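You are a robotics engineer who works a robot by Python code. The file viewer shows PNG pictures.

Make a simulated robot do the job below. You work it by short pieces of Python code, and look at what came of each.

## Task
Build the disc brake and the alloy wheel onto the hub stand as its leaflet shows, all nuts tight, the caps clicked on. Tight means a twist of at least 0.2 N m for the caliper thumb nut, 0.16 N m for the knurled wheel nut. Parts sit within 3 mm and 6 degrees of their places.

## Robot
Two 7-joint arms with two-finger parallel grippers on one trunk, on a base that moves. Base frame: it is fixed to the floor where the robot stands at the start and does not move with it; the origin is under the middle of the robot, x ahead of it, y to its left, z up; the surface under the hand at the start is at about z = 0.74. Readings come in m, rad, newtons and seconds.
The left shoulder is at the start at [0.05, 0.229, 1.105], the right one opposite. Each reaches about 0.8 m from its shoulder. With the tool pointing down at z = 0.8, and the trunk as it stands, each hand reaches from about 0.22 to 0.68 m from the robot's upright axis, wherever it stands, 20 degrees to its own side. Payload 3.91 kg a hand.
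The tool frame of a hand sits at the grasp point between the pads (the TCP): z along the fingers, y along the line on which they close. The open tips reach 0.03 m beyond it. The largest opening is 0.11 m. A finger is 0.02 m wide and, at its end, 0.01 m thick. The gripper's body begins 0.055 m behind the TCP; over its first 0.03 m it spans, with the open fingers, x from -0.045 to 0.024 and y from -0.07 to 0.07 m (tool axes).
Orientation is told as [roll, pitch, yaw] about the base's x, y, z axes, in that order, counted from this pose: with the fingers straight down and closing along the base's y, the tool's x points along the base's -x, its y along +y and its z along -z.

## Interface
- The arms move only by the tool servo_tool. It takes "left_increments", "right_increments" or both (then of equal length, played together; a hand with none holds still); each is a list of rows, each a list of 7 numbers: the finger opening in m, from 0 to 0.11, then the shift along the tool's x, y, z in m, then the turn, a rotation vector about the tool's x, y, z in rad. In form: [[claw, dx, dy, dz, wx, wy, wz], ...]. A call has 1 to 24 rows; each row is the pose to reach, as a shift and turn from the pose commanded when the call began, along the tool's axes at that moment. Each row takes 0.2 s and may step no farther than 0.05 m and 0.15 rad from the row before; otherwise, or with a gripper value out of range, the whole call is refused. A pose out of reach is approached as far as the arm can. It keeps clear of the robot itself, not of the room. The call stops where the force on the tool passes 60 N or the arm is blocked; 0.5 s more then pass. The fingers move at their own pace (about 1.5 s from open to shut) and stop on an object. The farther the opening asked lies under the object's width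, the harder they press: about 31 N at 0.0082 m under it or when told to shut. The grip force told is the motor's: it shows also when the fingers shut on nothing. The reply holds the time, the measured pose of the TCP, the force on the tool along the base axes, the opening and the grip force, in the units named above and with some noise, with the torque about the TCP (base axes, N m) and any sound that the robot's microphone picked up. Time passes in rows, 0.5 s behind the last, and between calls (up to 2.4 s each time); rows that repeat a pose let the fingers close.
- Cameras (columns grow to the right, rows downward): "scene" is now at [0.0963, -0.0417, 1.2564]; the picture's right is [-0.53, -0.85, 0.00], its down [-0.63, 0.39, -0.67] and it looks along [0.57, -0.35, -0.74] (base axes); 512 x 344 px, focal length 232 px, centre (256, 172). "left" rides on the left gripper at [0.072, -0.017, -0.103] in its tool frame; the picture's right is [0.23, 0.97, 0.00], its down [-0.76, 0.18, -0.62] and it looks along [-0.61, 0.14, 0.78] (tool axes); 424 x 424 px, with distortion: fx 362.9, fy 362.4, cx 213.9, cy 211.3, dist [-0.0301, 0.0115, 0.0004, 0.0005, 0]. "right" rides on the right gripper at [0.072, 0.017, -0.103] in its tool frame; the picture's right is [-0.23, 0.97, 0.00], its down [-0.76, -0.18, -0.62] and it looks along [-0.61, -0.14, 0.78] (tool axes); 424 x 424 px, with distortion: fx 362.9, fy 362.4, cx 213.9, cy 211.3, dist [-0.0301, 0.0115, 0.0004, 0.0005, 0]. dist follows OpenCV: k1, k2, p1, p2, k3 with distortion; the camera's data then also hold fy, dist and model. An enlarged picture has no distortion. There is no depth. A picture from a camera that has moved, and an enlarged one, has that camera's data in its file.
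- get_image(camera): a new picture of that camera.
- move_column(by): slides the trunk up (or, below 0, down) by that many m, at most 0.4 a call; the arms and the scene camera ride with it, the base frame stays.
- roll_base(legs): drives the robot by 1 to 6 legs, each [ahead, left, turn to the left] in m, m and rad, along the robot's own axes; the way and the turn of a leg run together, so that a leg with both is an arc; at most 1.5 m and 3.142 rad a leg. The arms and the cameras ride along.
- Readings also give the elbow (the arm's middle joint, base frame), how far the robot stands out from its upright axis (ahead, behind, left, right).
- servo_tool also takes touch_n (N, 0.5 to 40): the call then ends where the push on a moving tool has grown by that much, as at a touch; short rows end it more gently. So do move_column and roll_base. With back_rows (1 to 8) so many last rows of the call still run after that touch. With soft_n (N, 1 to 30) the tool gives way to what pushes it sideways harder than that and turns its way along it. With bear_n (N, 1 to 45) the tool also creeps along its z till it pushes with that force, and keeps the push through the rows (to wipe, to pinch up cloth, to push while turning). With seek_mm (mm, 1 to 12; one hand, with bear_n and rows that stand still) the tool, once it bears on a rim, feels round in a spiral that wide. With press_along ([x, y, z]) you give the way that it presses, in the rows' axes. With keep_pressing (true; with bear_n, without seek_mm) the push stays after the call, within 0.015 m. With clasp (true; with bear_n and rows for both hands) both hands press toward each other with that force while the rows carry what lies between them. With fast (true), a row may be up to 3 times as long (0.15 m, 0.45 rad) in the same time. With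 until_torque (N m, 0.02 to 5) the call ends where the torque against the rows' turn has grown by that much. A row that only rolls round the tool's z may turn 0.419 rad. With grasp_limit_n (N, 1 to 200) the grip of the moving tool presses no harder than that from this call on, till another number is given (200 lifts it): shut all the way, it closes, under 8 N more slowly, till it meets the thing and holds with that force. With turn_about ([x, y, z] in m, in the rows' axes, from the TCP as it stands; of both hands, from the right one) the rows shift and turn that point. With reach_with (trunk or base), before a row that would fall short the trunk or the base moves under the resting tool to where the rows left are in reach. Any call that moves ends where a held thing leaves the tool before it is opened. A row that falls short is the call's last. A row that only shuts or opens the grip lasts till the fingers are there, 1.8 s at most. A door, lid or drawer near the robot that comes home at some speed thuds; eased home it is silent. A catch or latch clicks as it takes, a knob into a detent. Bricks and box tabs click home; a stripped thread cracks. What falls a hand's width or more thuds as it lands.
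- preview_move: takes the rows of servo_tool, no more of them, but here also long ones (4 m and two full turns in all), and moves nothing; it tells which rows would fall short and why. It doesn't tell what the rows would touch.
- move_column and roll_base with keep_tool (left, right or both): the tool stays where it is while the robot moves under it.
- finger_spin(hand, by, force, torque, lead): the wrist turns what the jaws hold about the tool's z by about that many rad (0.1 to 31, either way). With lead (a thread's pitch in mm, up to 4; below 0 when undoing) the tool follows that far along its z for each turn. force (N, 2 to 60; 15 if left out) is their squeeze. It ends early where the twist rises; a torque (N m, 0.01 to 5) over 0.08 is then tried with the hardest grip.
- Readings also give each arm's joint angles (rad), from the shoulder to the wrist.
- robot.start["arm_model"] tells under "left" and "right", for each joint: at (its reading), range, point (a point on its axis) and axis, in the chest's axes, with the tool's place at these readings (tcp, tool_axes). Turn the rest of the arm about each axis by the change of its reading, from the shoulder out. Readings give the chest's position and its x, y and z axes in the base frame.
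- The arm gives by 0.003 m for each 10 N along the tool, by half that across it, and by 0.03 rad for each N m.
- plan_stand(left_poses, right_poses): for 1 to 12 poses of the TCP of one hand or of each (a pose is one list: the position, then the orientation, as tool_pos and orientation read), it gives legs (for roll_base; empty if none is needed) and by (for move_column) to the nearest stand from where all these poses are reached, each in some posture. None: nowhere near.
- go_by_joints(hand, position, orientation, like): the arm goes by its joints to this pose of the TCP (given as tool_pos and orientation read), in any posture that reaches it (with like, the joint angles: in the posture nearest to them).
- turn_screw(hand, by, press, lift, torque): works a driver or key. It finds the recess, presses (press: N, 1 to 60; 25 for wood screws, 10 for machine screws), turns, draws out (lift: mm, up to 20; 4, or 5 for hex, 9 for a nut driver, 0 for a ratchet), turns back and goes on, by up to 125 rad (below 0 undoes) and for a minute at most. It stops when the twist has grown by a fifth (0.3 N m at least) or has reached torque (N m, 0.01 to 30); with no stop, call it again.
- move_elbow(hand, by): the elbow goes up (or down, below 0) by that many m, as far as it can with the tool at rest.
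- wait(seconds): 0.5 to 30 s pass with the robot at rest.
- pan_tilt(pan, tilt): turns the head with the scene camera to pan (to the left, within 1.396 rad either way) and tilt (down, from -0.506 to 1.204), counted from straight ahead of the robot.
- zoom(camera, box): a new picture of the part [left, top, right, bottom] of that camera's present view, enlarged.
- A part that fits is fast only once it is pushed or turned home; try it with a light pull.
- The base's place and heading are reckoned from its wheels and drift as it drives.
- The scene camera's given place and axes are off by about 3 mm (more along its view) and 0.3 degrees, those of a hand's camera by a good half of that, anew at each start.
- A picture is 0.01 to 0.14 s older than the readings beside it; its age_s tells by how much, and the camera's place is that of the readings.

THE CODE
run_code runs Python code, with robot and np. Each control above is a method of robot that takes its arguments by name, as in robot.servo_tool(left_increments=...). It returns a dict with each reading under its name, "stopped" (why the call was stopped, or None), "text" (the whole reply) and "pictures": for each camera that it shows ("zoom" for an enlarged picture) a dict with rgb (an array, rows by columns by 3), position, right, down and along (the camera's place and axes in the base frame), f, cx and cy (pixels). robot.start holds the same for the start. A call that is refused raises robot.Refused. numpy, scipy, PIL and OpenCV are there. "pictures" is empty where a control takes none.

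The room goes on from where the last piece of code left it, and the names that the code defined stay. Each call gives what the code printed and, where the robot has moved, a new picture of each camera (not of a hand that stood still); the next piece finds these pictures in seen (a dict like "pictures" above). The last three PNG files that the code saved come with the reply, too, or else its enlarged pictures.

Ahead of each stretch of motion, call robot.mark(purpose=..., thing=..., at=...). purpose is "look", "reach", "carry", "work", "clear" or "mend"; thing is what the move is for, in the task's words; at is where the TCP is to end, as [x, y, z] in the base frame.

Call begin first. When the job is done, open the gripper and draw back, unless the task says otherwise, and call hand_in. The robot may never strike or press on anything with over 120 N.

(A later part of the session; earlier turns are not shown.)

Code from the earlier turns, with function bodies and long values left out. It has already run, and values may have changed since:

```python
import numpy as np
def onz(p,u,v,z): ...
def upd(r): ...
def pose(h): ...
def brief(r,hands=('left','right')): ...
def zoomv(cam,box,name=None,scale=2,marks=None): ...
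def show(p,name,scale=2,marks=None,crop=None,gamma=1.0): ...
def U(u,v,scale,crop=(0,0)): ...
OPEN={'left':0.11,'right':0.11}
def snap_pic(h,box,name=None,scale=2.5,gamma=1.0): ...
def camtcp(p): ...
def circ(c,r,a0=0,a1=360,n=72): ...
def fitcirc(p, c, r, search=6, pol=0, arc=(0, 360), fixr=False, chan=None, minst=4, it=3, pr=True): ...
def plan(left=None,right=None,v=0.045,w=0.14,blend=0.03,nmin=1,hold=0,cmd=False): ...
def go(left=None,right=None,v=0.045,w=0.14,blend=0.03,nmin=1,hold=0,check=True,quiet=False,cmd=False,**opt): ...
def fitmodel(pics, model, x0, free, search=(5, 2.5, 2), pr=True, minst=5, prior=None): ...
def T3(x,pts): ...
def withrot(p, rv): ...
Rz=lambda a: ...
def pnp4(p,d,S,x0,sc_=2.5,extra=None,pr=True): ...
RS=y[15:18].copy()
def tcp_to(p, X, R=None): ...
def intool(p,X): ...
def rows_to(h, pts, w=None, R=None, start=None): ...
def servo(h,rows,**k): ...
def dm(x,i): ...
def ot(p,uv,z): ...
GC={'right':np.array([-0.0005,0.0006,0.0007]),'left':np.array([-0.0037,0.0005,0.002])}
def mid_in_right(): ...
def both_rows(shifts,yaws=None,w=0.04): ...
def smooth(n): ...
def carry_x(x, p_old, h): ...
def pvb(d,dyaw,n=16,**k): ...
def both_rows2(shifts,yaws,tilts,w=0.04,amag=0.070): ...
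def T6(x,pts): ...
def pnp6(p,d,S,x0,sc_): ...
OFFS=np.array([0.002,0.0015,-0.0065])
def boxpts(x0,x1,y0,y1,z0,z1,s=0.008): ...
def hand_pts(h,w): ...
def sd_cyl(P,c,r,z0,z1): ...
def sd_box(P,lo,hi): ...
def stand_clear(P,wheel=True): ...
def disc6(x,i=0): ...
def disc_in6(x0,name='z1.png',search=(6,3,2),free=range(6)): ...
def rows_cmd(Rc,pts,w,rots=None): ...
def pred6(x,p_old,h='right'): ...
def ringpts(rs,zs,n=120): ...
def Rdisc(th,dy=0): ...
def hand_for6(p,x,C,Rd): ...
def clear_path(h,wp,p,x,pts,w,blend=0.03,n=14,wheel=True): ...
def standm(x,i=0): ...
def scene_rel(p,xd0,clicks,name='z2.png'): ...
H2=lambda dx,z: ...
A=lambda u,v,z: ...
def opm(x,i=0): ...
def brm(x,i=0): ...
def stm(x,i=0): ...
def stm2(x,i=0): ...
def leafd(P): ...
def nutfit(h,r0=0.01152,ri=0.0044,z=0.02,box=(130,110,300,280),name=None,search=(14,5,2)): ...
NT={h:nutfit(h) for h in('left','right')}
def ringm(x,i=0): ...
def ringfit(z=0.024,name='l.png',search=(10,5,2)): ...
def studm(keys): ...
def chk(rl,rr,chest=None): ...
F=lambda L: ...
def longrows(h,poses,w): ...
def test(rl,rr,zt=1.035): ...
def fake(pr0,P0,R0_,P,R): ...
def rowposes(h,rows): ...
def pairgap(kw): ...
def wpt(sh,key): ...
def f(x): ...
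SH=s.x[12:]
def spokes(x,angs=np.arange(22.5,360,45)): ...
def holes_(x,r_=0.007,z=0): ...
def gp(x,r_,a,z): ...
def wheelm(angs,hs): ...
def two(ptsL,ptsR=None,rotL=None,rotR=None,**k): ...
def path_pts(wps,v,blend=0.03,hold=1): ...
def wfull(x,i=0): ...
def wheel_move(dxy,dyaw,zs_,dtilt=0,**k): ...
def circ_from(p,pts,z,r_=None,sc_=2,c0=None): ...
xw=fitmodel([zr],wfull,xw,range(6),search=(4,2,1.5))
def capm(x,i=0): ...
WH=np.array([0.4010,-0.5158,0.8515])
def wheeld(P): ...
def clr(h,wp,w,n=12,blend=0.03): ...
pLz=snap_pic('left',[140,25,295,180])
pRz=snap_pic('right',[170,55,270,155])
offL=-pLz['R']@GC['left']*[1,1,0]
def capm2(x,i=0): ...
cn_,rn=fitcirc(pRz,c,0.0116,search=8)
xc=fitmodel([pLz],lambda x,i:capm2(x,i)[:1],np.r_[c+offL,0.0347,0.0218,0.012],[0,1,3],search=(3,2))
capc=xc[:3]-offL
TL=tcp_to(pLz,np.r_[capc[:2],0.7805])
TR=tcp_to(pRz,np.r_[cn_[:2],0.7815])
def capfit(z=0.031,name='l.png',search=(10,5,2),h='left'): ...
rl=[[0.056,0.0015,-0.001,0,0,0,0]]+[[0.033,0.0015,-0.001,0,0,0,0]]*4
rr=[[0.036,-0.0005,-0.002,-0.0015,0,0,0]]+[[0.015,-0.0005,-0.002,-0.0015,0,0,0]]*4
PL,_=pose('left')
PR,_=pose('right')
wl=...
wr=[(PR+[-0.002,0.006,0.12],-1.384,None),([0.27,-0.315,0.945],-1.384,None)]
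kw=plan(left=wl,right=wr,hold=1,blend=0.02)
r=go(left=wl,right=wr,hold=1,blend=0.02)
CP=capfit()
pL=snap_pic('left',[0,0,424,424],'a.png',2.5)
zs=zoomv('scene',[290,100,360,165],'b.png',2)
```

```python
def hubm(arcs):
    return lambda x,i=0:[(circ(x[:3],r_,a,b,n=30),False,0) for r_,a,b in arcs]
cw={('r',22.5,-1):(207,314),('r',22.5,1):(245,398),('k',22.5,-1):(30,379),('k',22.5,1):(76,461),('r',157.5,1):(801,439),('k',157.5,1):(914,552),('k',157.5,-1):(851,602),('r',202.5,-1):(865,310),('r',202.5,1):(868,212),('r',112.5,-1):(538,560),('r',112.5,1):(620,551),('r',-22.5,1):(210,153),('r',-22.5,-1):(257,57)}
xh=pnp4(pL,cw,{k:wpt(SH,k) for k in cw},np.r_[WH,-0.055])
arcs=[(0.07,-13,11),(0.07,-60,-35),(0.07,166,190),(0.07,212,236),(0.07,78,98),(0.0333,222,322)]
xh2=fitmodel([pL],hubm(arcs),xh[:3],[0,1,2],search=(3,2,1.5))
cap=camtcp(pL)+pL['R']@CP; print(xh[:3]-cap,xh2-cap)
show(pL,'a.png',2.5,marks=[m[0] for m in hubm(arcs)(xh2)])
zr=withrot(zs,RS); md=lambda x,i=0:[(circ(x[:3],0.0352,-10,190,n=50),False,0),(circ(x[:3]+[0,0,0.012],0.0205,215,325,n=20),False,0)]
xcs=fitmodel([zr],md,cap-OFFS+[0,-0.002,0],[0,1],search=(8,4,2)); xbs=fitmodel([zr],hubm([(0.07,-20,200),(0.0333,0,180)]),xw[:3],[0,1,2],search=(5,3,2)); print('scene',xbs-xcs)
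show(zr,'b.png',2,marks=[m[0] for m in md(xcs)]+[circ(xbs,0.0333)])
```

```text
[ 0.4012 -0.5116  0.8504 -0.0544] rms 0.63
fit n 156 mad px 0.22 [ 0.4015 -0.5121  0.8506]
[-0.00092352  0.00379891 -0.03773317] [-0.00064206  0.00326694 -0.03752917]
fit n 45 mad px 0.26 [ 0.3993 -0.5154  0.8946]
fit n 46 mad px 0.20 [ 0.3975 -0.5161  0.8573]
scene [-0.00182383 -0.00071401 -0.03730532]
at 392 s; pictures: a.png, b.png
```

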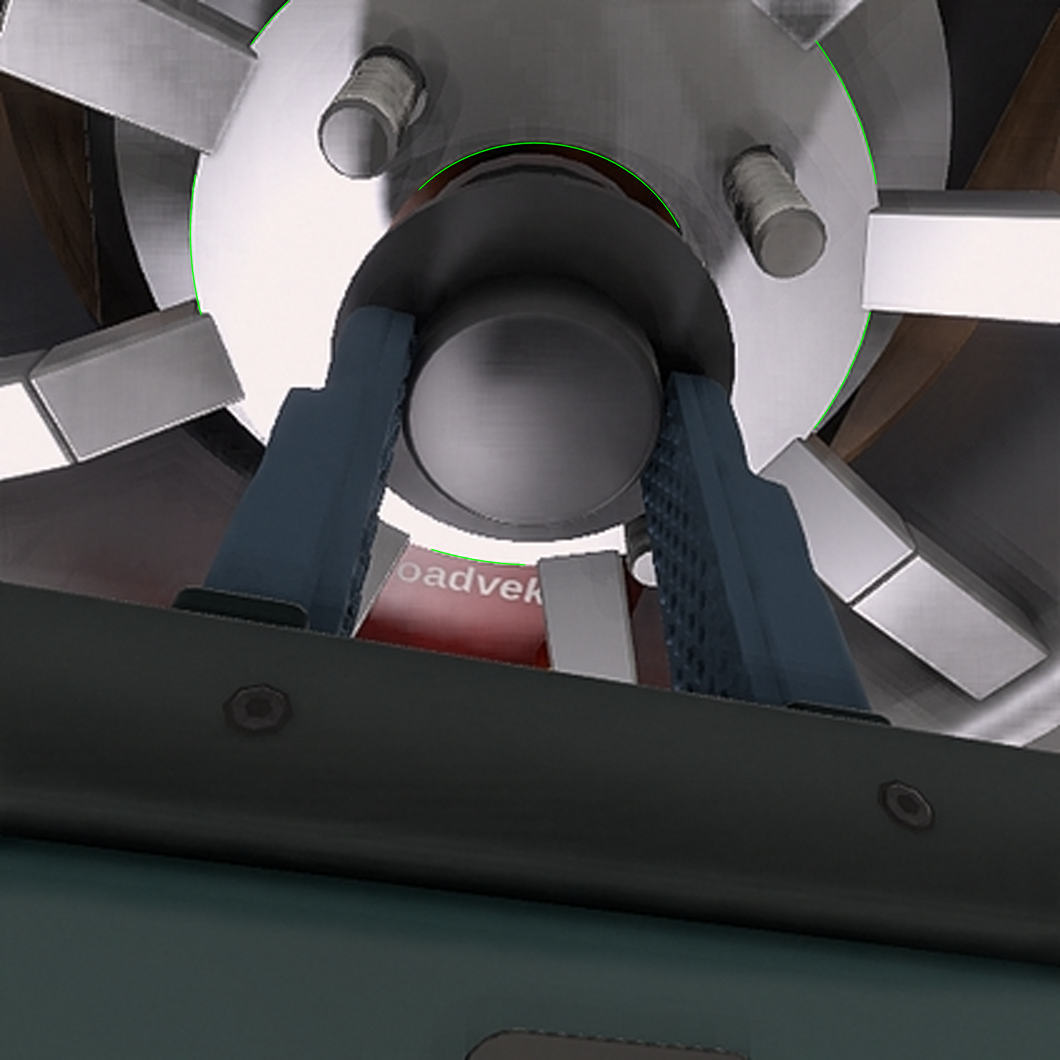

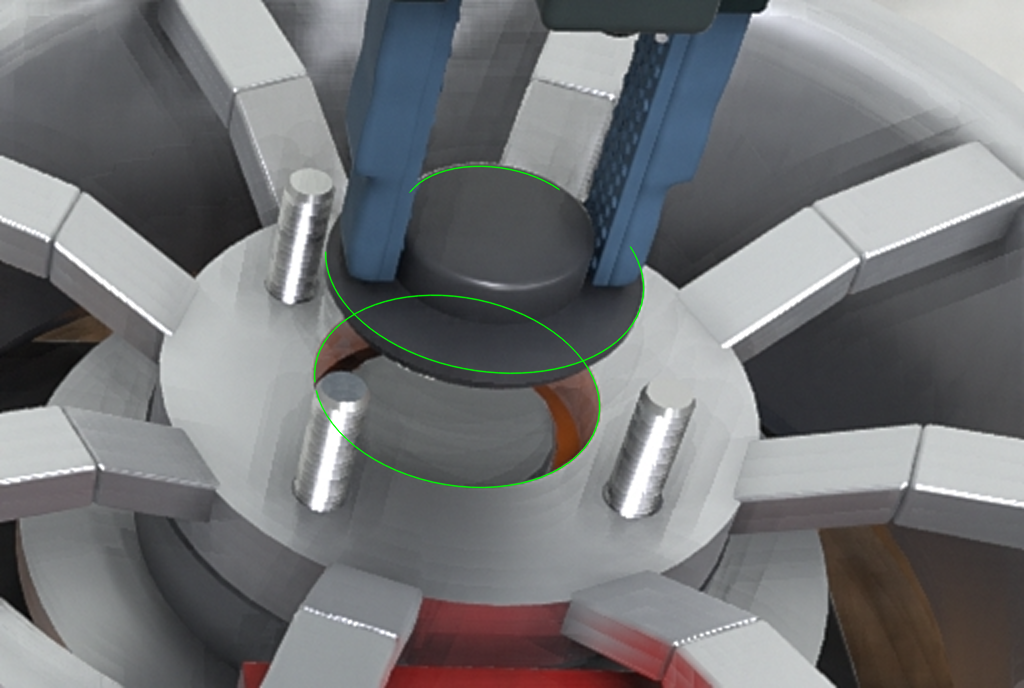

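```python
pz=snap_pic('left',[100,50,330,280])
def capj(x,i,offs,ths):
    c=np.array(x[:3])+offs[i]; Rf,t,Rk,hk=x[3:7]; th=ths[i]
    if i==0: C=[circ(c-[0,0,t],Rf,th-60,th+60,n=40),circ(c,Rf,th+140,th+220,n=24),circ(c+[0,0,hk],Rk,th+125,th+235,n=30),circ(c-[0,0,t/2],Rf,th+80,th+98,n=6),circ(c-[0,0,t/2],Rf,th-85,th-70,n=6)]
    else: C=[circ(c-[0,0,t],Rf,th-60,th+60,n=40),circ(c,Rf,th-60,th+60,n=40),circ(c+[0,0,hk],Rk,th+130,th+230,n=30),circ(c-[0,0,t/2],Rf,th+80,th+100,n=6),circ(c-[0,0,t/2],Rf,th-100,th-80,n=6)]
    return [(c_,False,0) for c_ in C]
offs=[xh2,xbs]; ths=[np.degrees(np.arctan2(*(np.array(p_['position'])-o_)[[1,0]])) for p_,o_ in zip((pz,zr),offs)]
md=lambda x,i:capj(x,i,offs,ths)
xj=fitmodel([pz,zr],md,[0.001,-0.002,0.037,0.035,0.003,0.0205,0.0115],range(7),search=(4,3,2,1.5))
show(pz,'a.png',2.5,marks=[m[0] for m in md(xj,0)],gamma=0.5); show(zr,'b.png',4,marks=[m[0] for m in md(xj,1)],crop=(140,60,340,260),gamma=0.6)
```

```text
fit n 177 mad px 0.34 [ 0.0005 -0.0014  0.0352  0.0353  0.0043  0.0197  0.0137]
at 392 s; pictures: a.png, b.png
```

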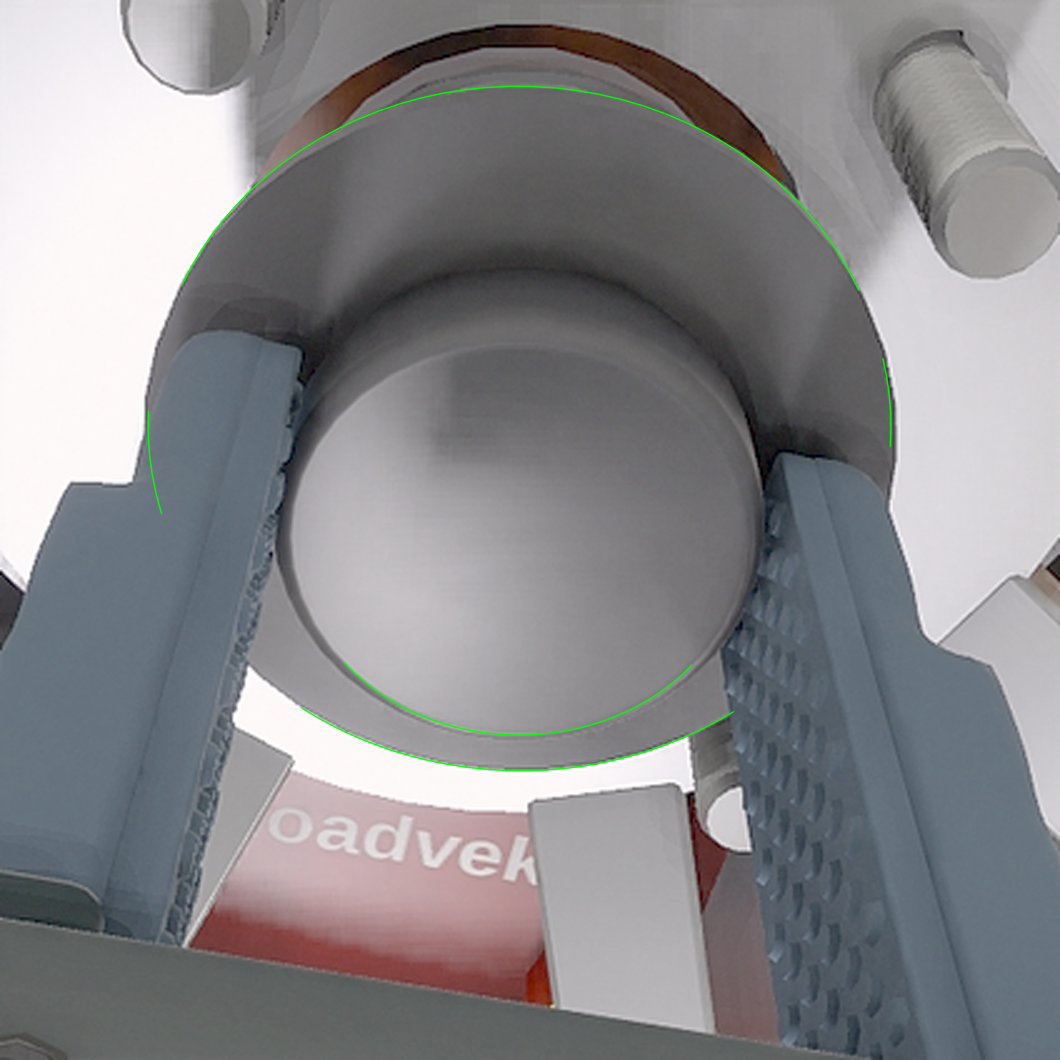

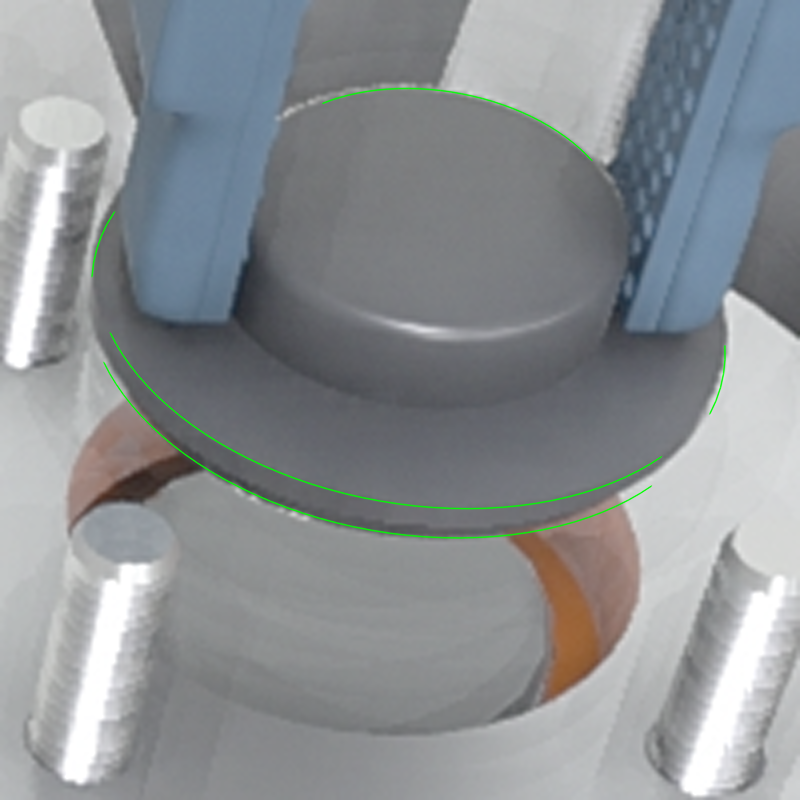

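```python
P0,R0=pose('left')
zz=[0.004,0.009,0.014,0.019,0.022,0.024,0.0255,0.027,0.0285,0.030,0.0315,0.033,0.0345,0.036]
r=servo('left',rows_to('left',[[-0.0007,0.0017,-z] for z in zz]),touch_n=4)
print(np.array(r['left_tool_pos'])-P0)
def capcheck():
    global pL,zs,zr
    pL=snap_pic('left',[0,0,424,424],'a.png',2.5)
    xh3=fitmodel([pL],hubm([(0.07,-13,11),(0.07,-58,-35),(0.07,166,190),(0.07,212,236)]),xh2,[0,1,2],search=(5,3,1.5))
    cap=camtcp(pL)+pL['R']@CP; print('bore - cap',(xh3-cap).round(4),'(was',(xh2-(camtcp(pz)+pz['R']@CP)).round(4),')')
    zs=zoomv('scene',[300,112,345,157],'b.png',2)
capcheck()
```

```text
t 394.3 stopped: stopped in row 9 (left hand): the force on the tool changed by as much as was asked; the commanded pose now lies on the row's line, as far along as the tool got
  left p [ 0.3992 -0.5153  0.8934] o [-0.002  0.     1.519] F [0.5, -1.3, 0.4] T [-0.03, 0.02, -0.01] w 0.0426 gf 29.6 q [ 1.53 -0.35 -1.63  0.49 -1.55  1.52  0.91]
  > left joints allow a turn about the tool's z of: [3.84, -2.094]
  > stopped in row 9 (left hand): the force on the tool changed by as much as was asked; the commanded pose now lies on the row's line, as far along as the tool got
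[-0.0018  0.0022 -0.027 ]
fit n 99 mad px 0.04 [ 0.4023 -0.5122  0.8503]
bore - cap [ 0.      0.0005 -0.0096] (was [-0.0006  0.0033 -0.0375] )
at 394 s; pictures: scene, left, a.png, b.png
```

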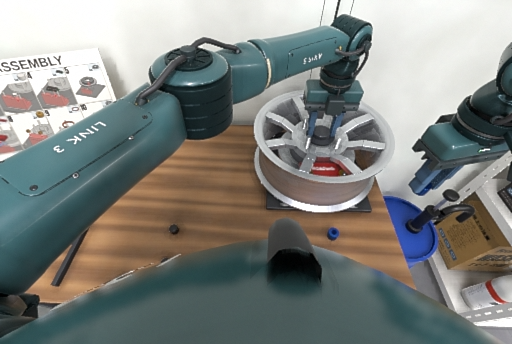

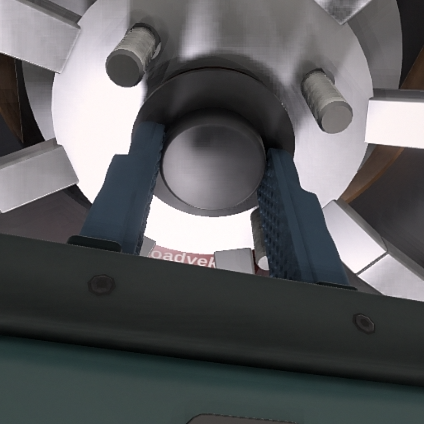

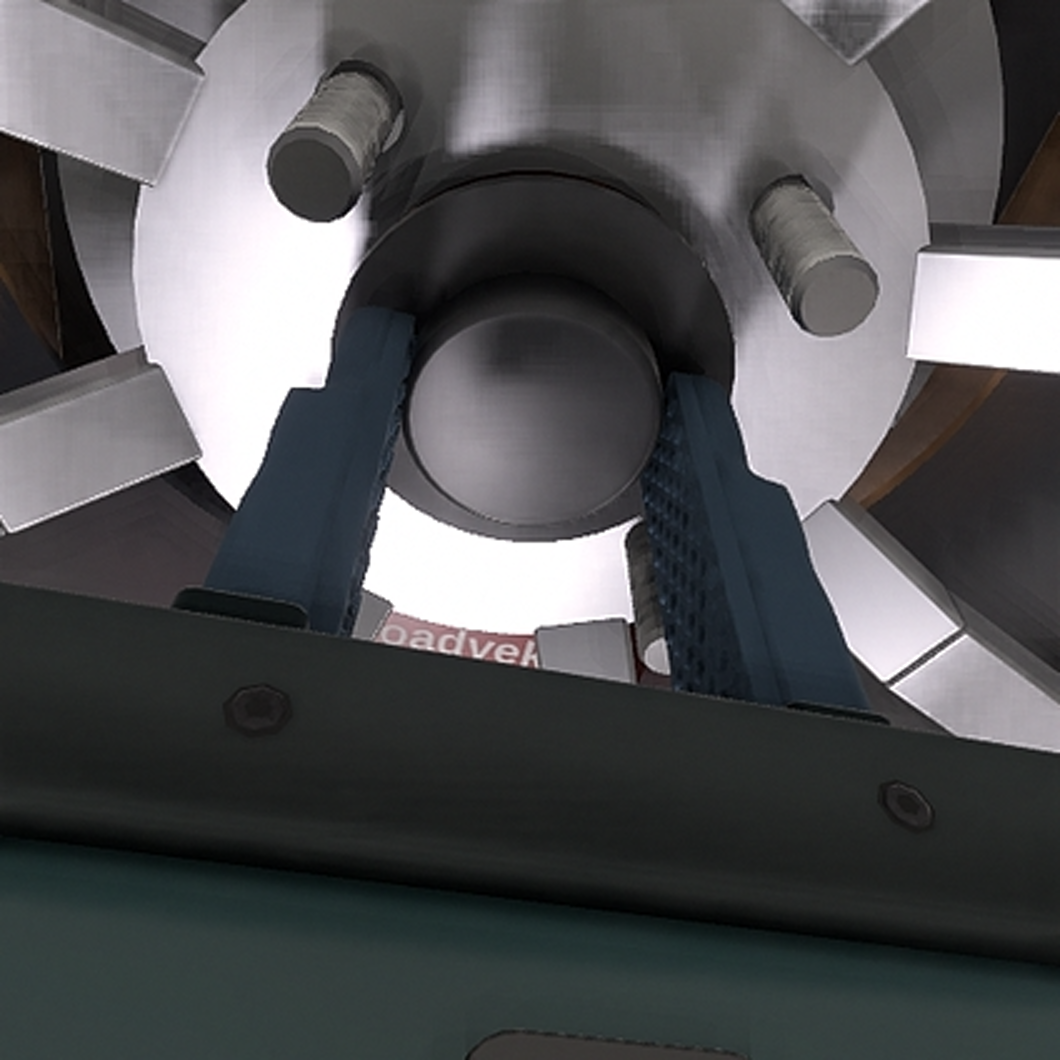

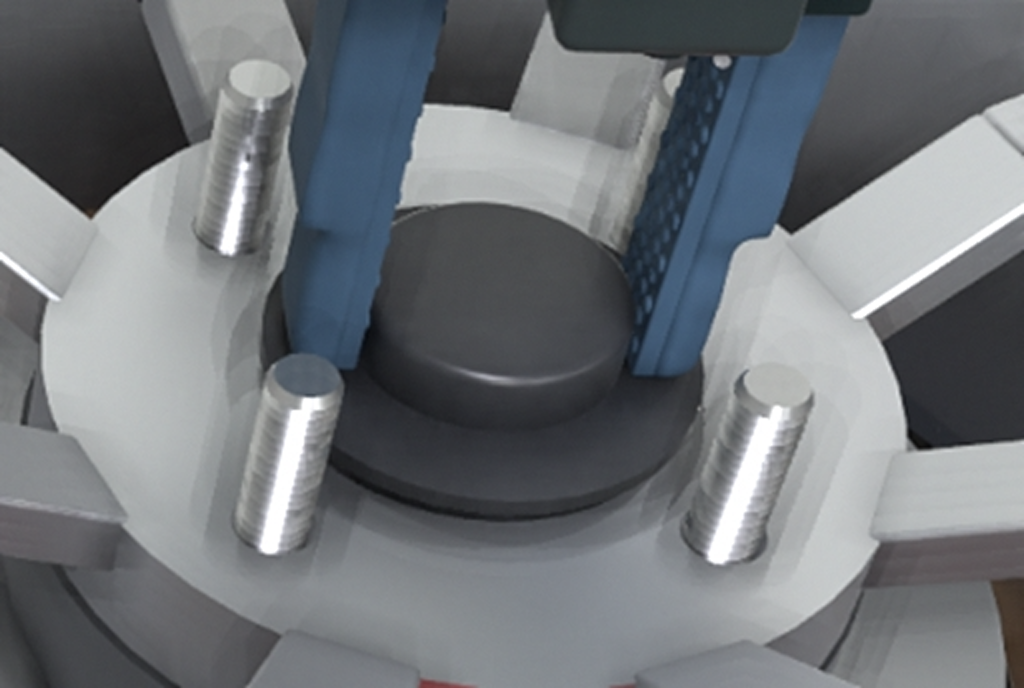

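```python
robot.mark(purpose="work",thing="centre cap",at=[0.3995,-0.516,0.886])
P1,R1=pose('left')
r=servo('left',rows_to('left',[[0.0001,-0.0009,0]]*8),bear_n=25)
print(np.array(r['left_tool_pos'])-P1)
capcheck()
```

```text
t 396.1 stopped: None
  left p [ 0.4006 -0.5154  0.889 ] o [-0.002  0.01   1.521] F [3.7, 0.5, 23.6] T [-0.01, -0.07, 0.01] w 0.0426 gf 30.1 q [ 1.52 -0.36 -1.64  0.46 -1.55  1.51  0.89]
  > left joints allow a turn about the tool's z of: [3.84, -2.094]
  > heard: snap
[ 1.4e-03 -1.0e-04 -4.4e-03]
fit n 104 mad px 0.03 [ 0.4011 -0.513   0.8507]
bore - cap [ 0.      0.002  -0.0052] (was [-0.0006  0.0033 -0.0375] )
at 396 s; pictures: scene, left, a.png, b.png
```

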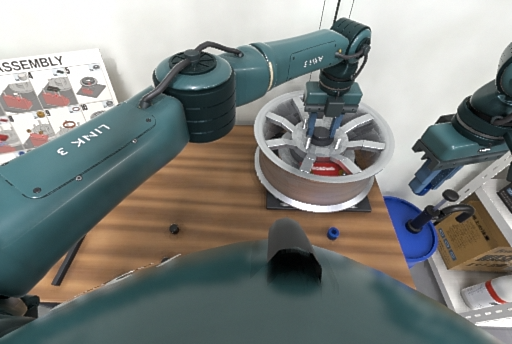

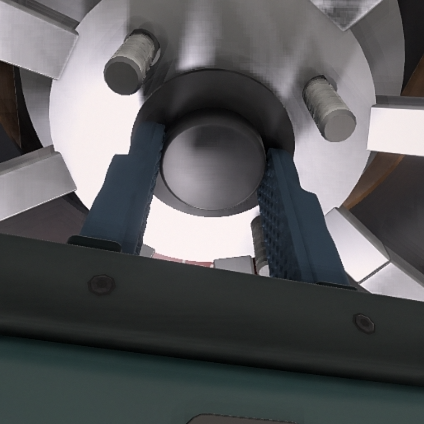

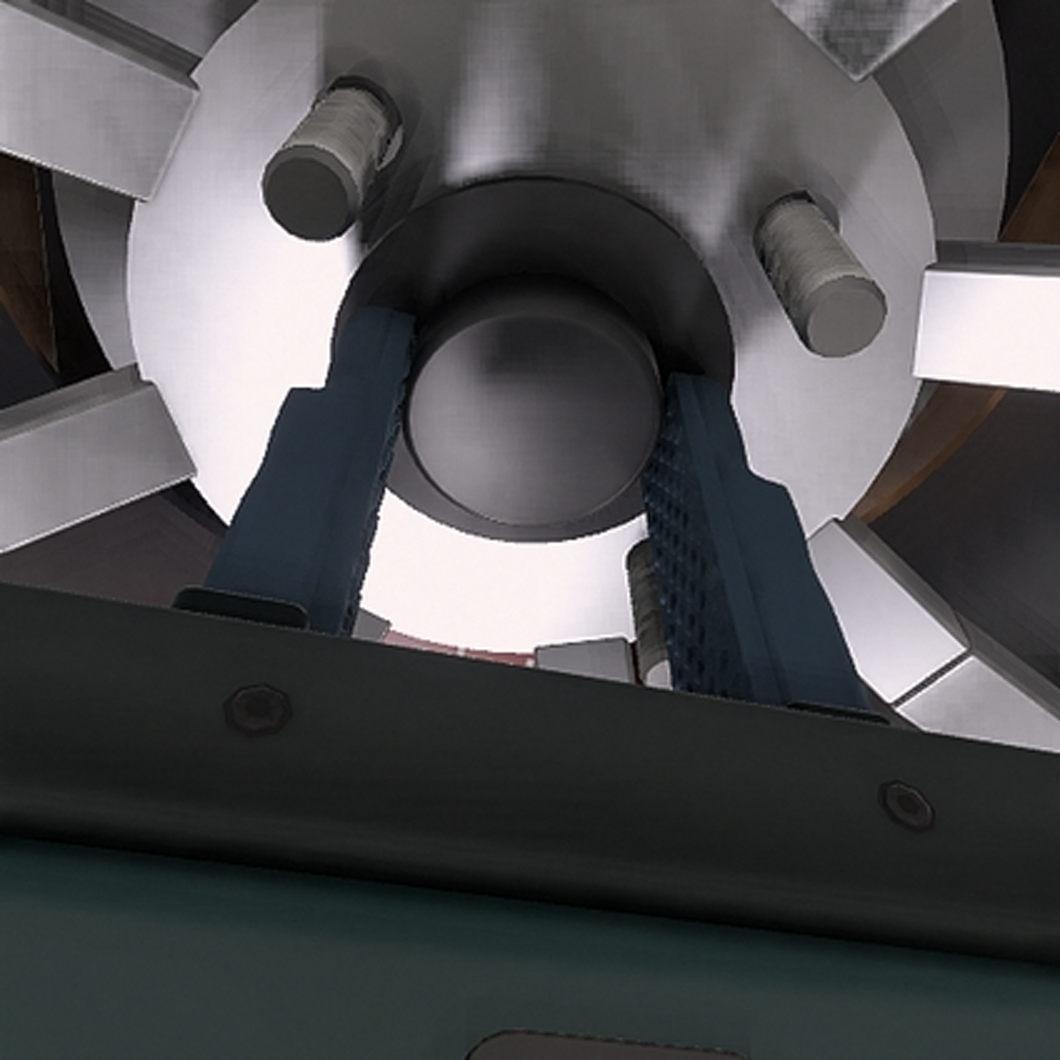

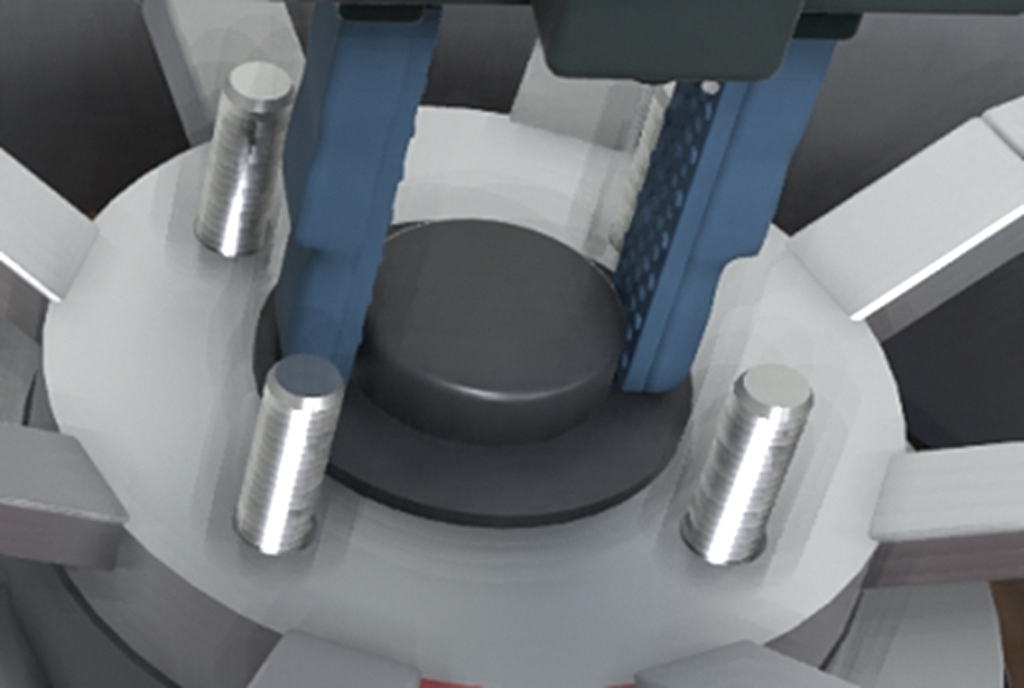

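```python
g_=robot.get_image(camera='left'); print(g_.get('left_force'),g_.get('left_tool_pos'))
```

```text
None None
at 396 s; pictures: none, as the robot has not moved
```

```python
P2,R2=pose('left')
r=servo('left',rows_to('left',[[0,0,z] for z in (0.001,0.002,0.003,0.004,0.005,0.006,0.007,0.008,0.009,0.010)]),touch_n=4)
print(np.array(r['left_tool_pos'])-P2)
capcheck()
```

```text
t 398.5 stopped: None
  left p [ 0.4007 -0.5155  0.889 ] o [0.    0.005 1.52 ] F [1.2, -0.1, 5.2] T [-0.12, -0.02, -0.02] w 0.0426 gf 30.0 q [ 1.53 -0.35 -1.64  0.48 -1.55  1.51  0.9 ]
  > left joints allow a turn about the tool's z of: [3.84, -2.094]
[ 1.e-04 -1.e-04  0.e+00]
fit n 104 mad px 0.03 [ 0.4012 -0.5118  0.8512]
bore - cap [-0.0003  0.0017 -0.0054] (was [-0.0006  0.0033 -0.0375] )
at 398 s; pictures: scene, a.png, b.png
```

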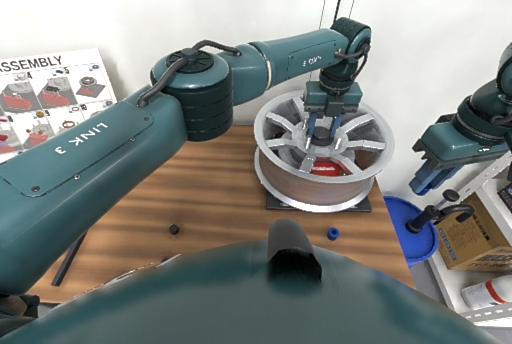

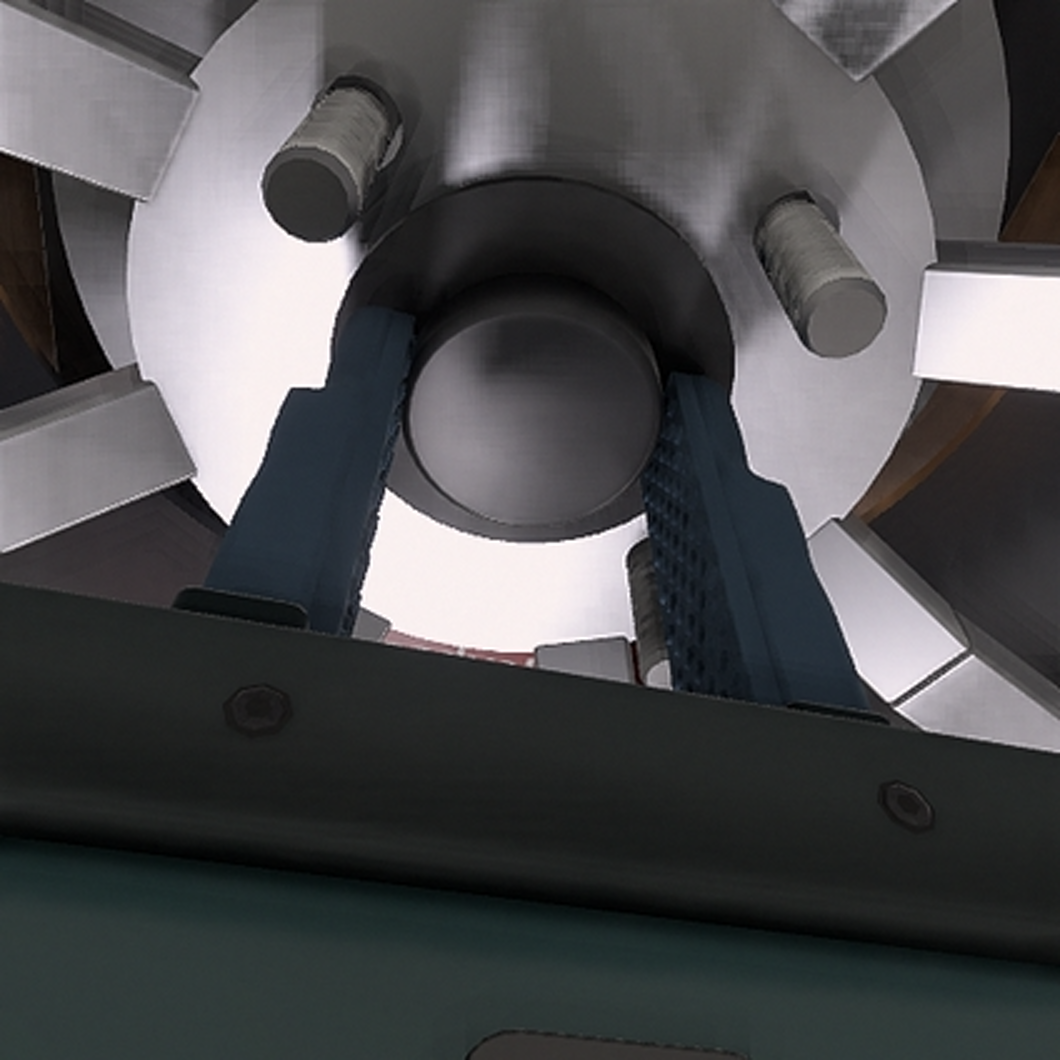

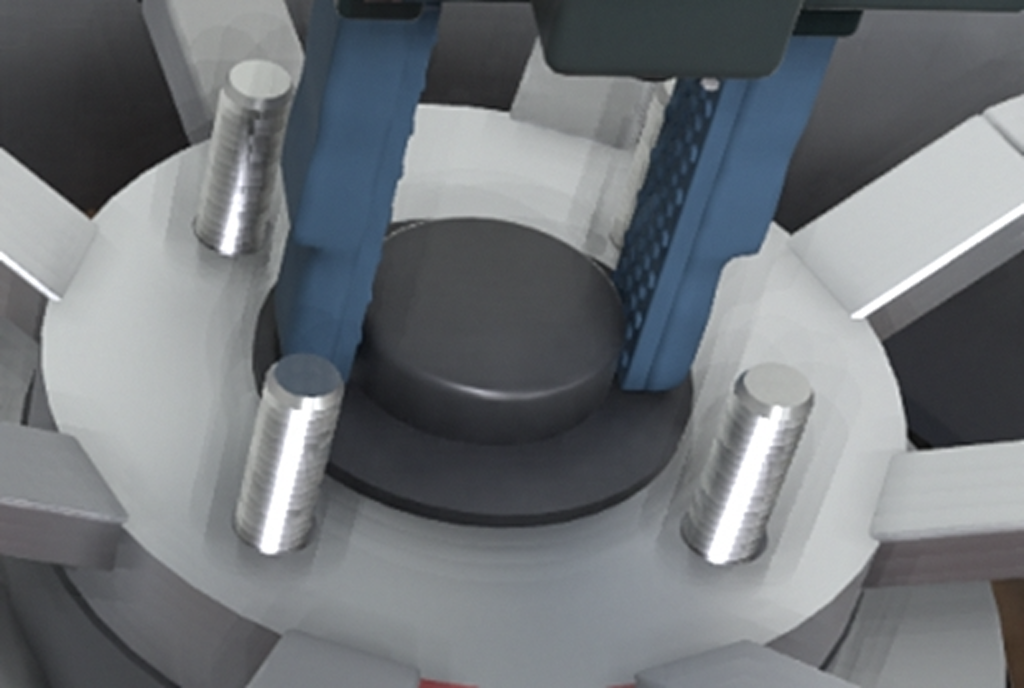

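```python
r=servo('left',rows_to('left',[[0,0,z] for z in (0.002,0.004,0.005,0.005)]))
print(np.array(r['left_tool_pos'])-P2, r.get('left_mean force'))
```

```text
t 399.3 stopped: None
  left p [ 0.4006 -0.5156  0.889 ] o [-0.004  0.     1.52 ] F [3.7, 1.3, -3.7] T [-0.07, 0.01, 0.0] w 0.0426 gf 30.2 q [ 1.52 -0.36 -1.63  0.47 -1.55  1.51  0.9 ]
  > left joints allow a turn about the tool's z of: [3.84, -2.094]
[ 0.     -0.0002  0.    ] None
at 399 s; pictures: scene
```

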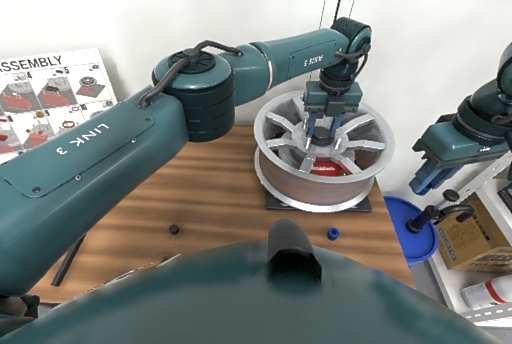

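```python
robot.mark(purpose="clear",thing="centre cap",at=[0.41,-0.51,0.95])
pts=[[0,0,-0.002]]*3+[[0,0.0,0.004],[0,0.0005,0.021],[0.002,0.001,0.043],[0.008,0.003,0.056],[0.012,0.005,0.06]]
r=servo('left',rows_to('left',pts,w=0.052))
zs=zoomv('scene',[300,112,345,157],'c.png',2)
STUD={k:np.r_[WH[:2],0.8835]+Rz(-0.055)@[sx*0.0353,sy*0.0353,0] for k,sx,sy in(('++',1,1),('+-',1,-1),('-+',-1,1),('--',-1,-1))}
wl=[([0.80,-0.36,0.96],2.0,0.036),([1.13,-0.26,0.91],2.5,0.036),([1.167,-0.252,0.84],2.6,0.036)]
wr=[([0.31,-0.42,0.96],-1.25,None),(STUD['--']+[0,0,0.073],-1.1,None)]
kw=plan(left=wl,right=wr,hold=1); print(pairgap(kw)[0])
robot.mark(purpose="carry",thing="wheel nut",at=[float(STUD['--'][0]),float(STUD['--'][1]),0.9])
r=go(left=wl,right=wr,hold=1)
NT['right']=nutfit('right',r0=0.01147,ri=0.0063,z=0.022)
pR=snap_pic('right',[0,0,424,424],'b.png',2.5); pL=snap_pic('left',[0,0,424,424])
```

```text
t 401.4 stopped: None
  left p [ 0.4119 -0.5114  0.9515] o [-0.003  0.     1.511] F [0.2, 0.1, 0.2] T [0.04, 0.01, 0.01] w 0.0515 gf 0.0 q [ 1.64 -0.26 -1.58  0.65 -1.51  1.61  0.97]
  > left joints allow a turn about the tool's z of: [3.84, -1.92]
[0.103 0.11  0.124 0.144 0.171 0.2   0.233 0.267 0.304 0.342 0.382 0.421
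 0.462 0.503 0.543 0.585 0.626 0.668 0.7   0.718 0.727 0.727]
right hand would fall short: row 21, 22 (row 21: joint 7 at its end (1 is at the shoulder); short by 0.003 m and 0.0 rad; no clear posture reaches the last pose from here; it does with the base 0.071 m ahead and 0.071 to the left; it does with the tool turned by [-0.087, -0.244, 0.0] rad about the base axes; with reach_with the robot looks for a place from which the rows are in reach)
Traceback (most recent call last):
  File "code169", line 11, in <module>
    r=go(left=wl,right=wr,hold=1)
  File "code24", line 19, in go
    if 'every row is in reach' not in t or 'short' in t: print(t); raise RuntimeError('not in reach')
                                                                   ^^^^^^^^^^^^^^^^^^^^^^^^^^^^^^^^^^
RuntimeError: not in reach
at 401 s; pictures: scene, left, c.png
```

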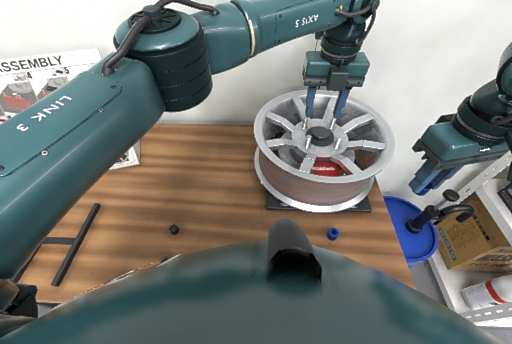

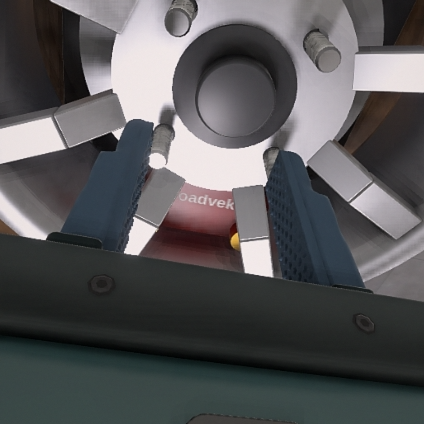

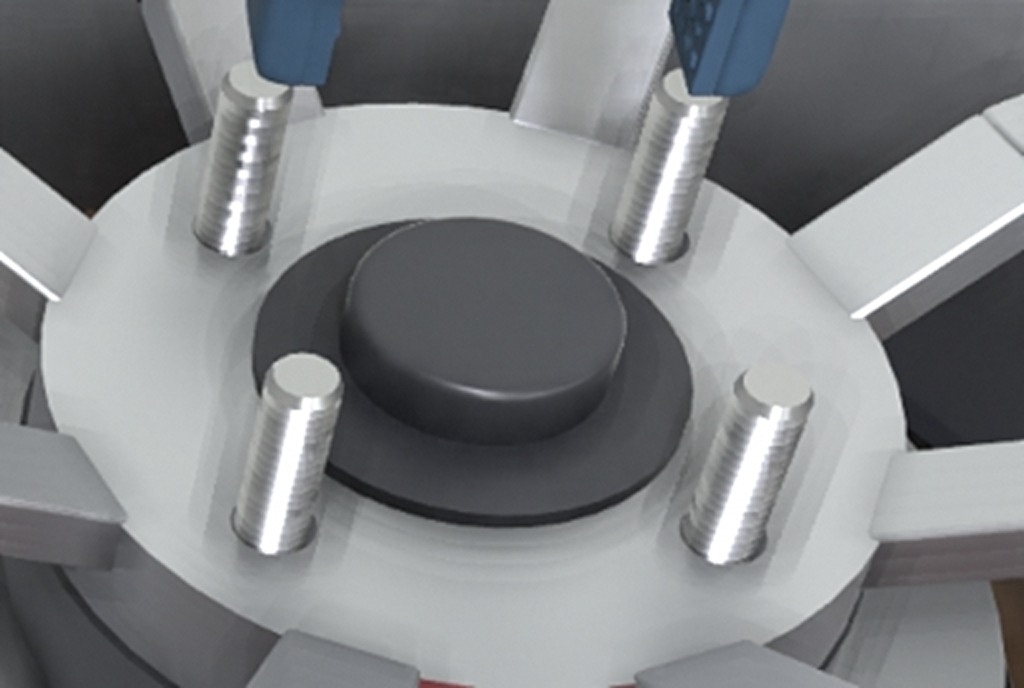

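```python
wr=[([0.31,-0.42,0.96],-1.5,None),(STUD['--']+[0,0,0.073],-1.6,None)]
r=go(left=wl,right=wr,hold=1)
NT['right']=nutfit('right',r0=0.01147,ri=0.0063,z=0.022)
pR=snap_pic('right',[0,0,424,424],'b.png',2.5); pL=snap_pic('left',[0,0,424,424],'a.png',2)
```

```text
t 406.0 stopped: None
  left p [ 1.1681 -0.2457  0.838 ] o [ 0.    -0.006  2.606] F [-0.4, -0.3, 0.1] T [-0.02, -0.01, 0.03] w 0.0356 gf 0.0 q [ 1.63  2.06 -1.86  1.71 -1.63  1.35  0.82]
  right p [ 0.3657 -0.5498  0.9582] o [ 1.000e-03 -5.000e-03 -1.595e+00] F [0.3, -0.5, 0.3] T [0.0, 0.0, 0.0] w 0.0233 gf 26.6 q [ 1.58  0.34 -1.45  1.05 -1.62  1.68 -2.53]
  > left joints allow a turn about the tool's z of: [3.665, -2.094]
  > right joints allow a turn about the tool's z of: [5.585, -0.349]
fit n 133 mad px 0.26 [ 0.3662 -0.5511  0.9352]
right nut top from GC [-0.      0.0001  0.0219]
at 406 s; pictures: scene, right, left, r.png, b.png, a.png
```

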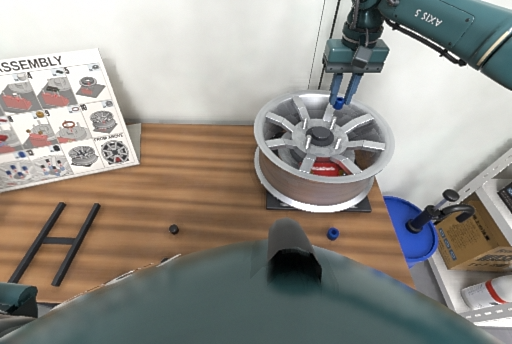

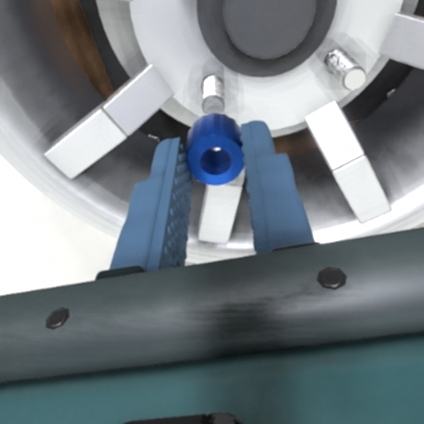

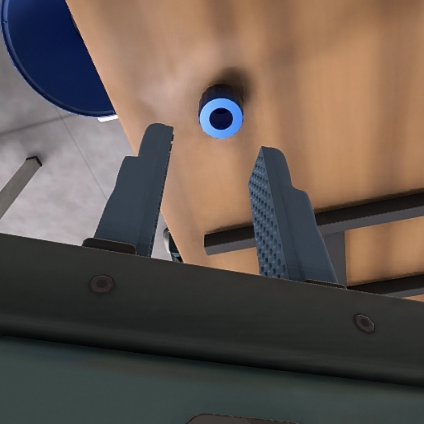

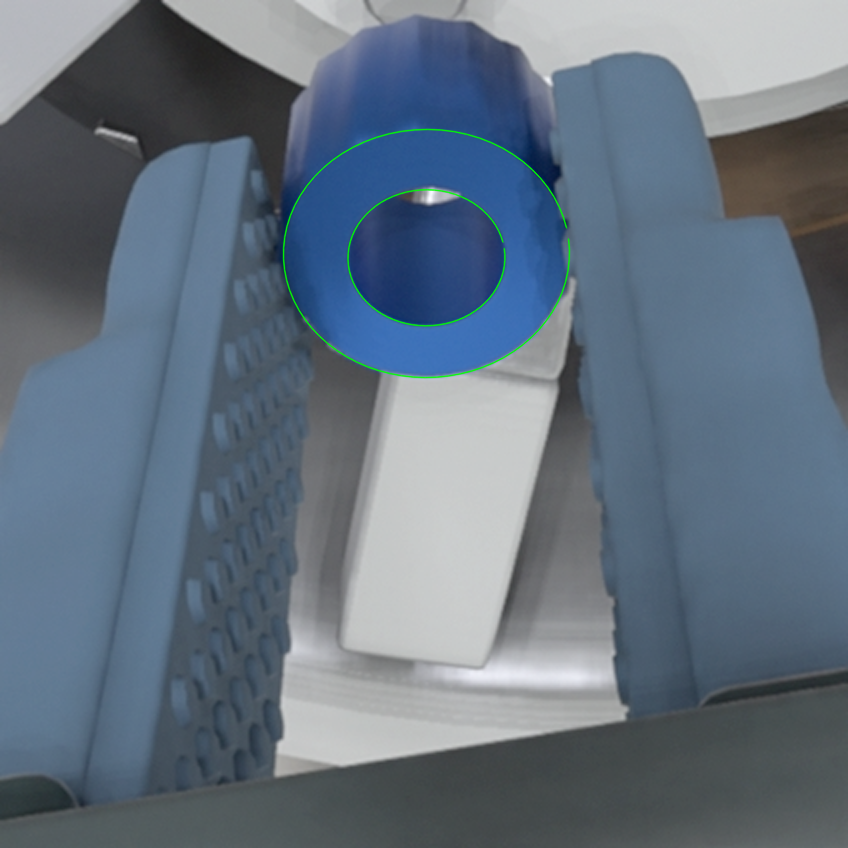

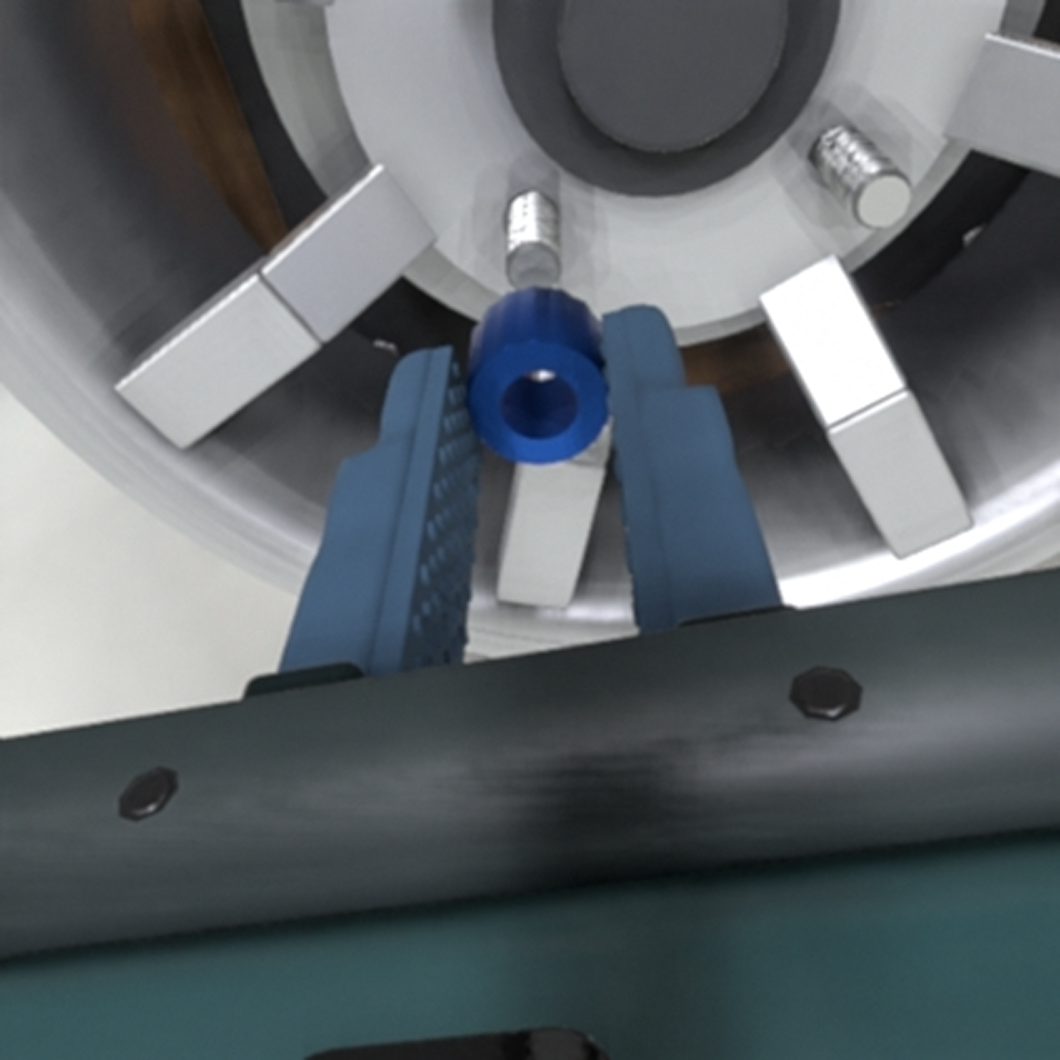

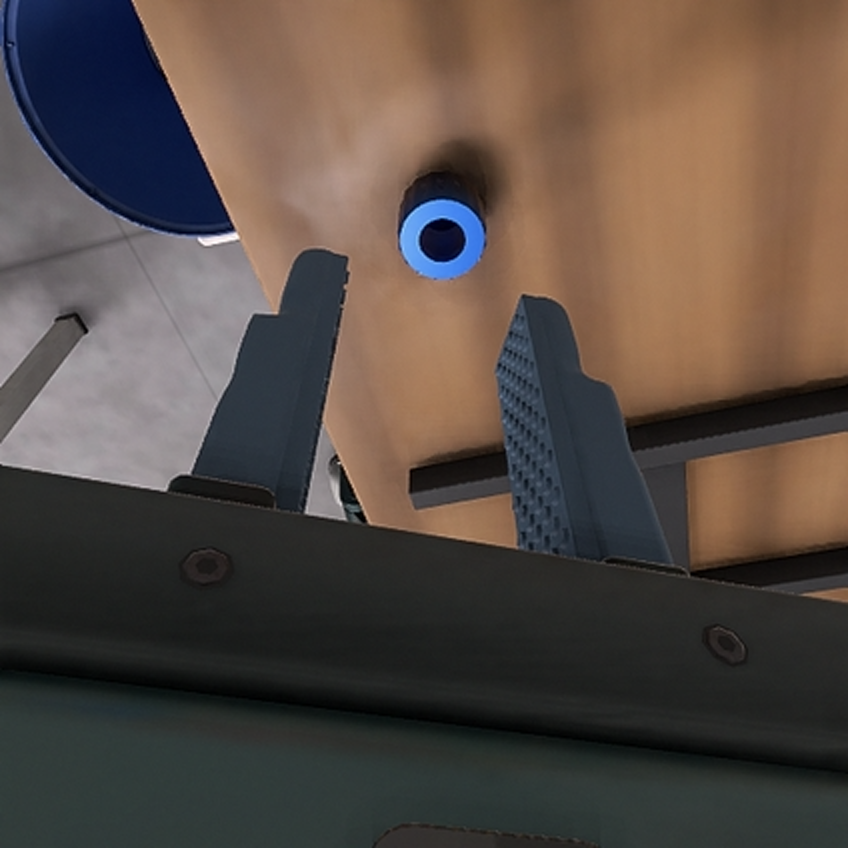

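```python
def wS(keys):
    return {k:(wpt(SH,('h',k[1]))+[0,0,0.032] if k[0]=='s' else wpt(SH,k)) for k in keys}
cw={('s',225):(533,266),('s',315):(883,200),('r',202.5,-1):(381,165),('r',202.5,1):(437,242),('k',202.5,-1):(258,272),('k',202.5,1):(322,346),('e',202.5,-1):(114,387),('e',202.5,1):(185,449),('r',292.5,-1):(760,297),('r',292.5,1):(835,256),('k',292.5,-1):(829,430),('k',292.5,1):(908,390),('e',292.5,-1):(900,559),('e',292.5,1):(972,524),('e',247.5,-1):(499,601),('e',247.5,1):(566,608),('r',337.5,-1):(944,136),('r',337.5,1):(988,34)}
xh=pnp4(pR,cw,wS(cw),np.r_[WH,-0.055])
nut=camtcp(pR)+pR['R']@(NT['right']+[0,0,0.02])
for zt in (xh[2]+0.031,xh[2]+0.032,xh[2]+0.033):
    a_,b_=onz(pR,*U(533,266,2.5),zt),onz(pR,*U(883,200,2.5),zt); print(round(zt,4),(a_-nut).round(4),np.linalg.norm(a_-b_).round(4))
print(T3(xh,wS(cw)[('s',225)][None])[0]-nut)
pLz=snap_pic('left',[170,65,270,165]); c=onz(pL,*U(443,239,2),0.759); cL_,rn=fitcirc(pLz,c,0.0115,search=8); ci,ri=fitcirc(pLz,cL_,0.0063,search=6); print(intool(pLz,cL_))
pz=snap_pic('right',[185,60,245,120],'a.png',2)
```

```text
[ 0.4022 -0.5169  0.8505 -0.0517] rms 0.93
0.8815 [-0.0006  0.002  -0.0337] 0.0709
0.8825 [-0.0005  0.0024 -0.0327] 0.0705
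0.8835 [-0.0004  0.0028 -0.0317] 0.0701
[-0.001171    0.00080946 -0.03269408]
circle [ 1.1601 -0.2477  0.759 ] d 0.0231 n 72 mad 0.00mm
circle [ 1.1601 -0.2477  0.759 ] d 0.0128 n 72 mad 0.01mm
[-0.0075893   0.00526289  0.08088084]
at 406 s; pictures: a.png
```

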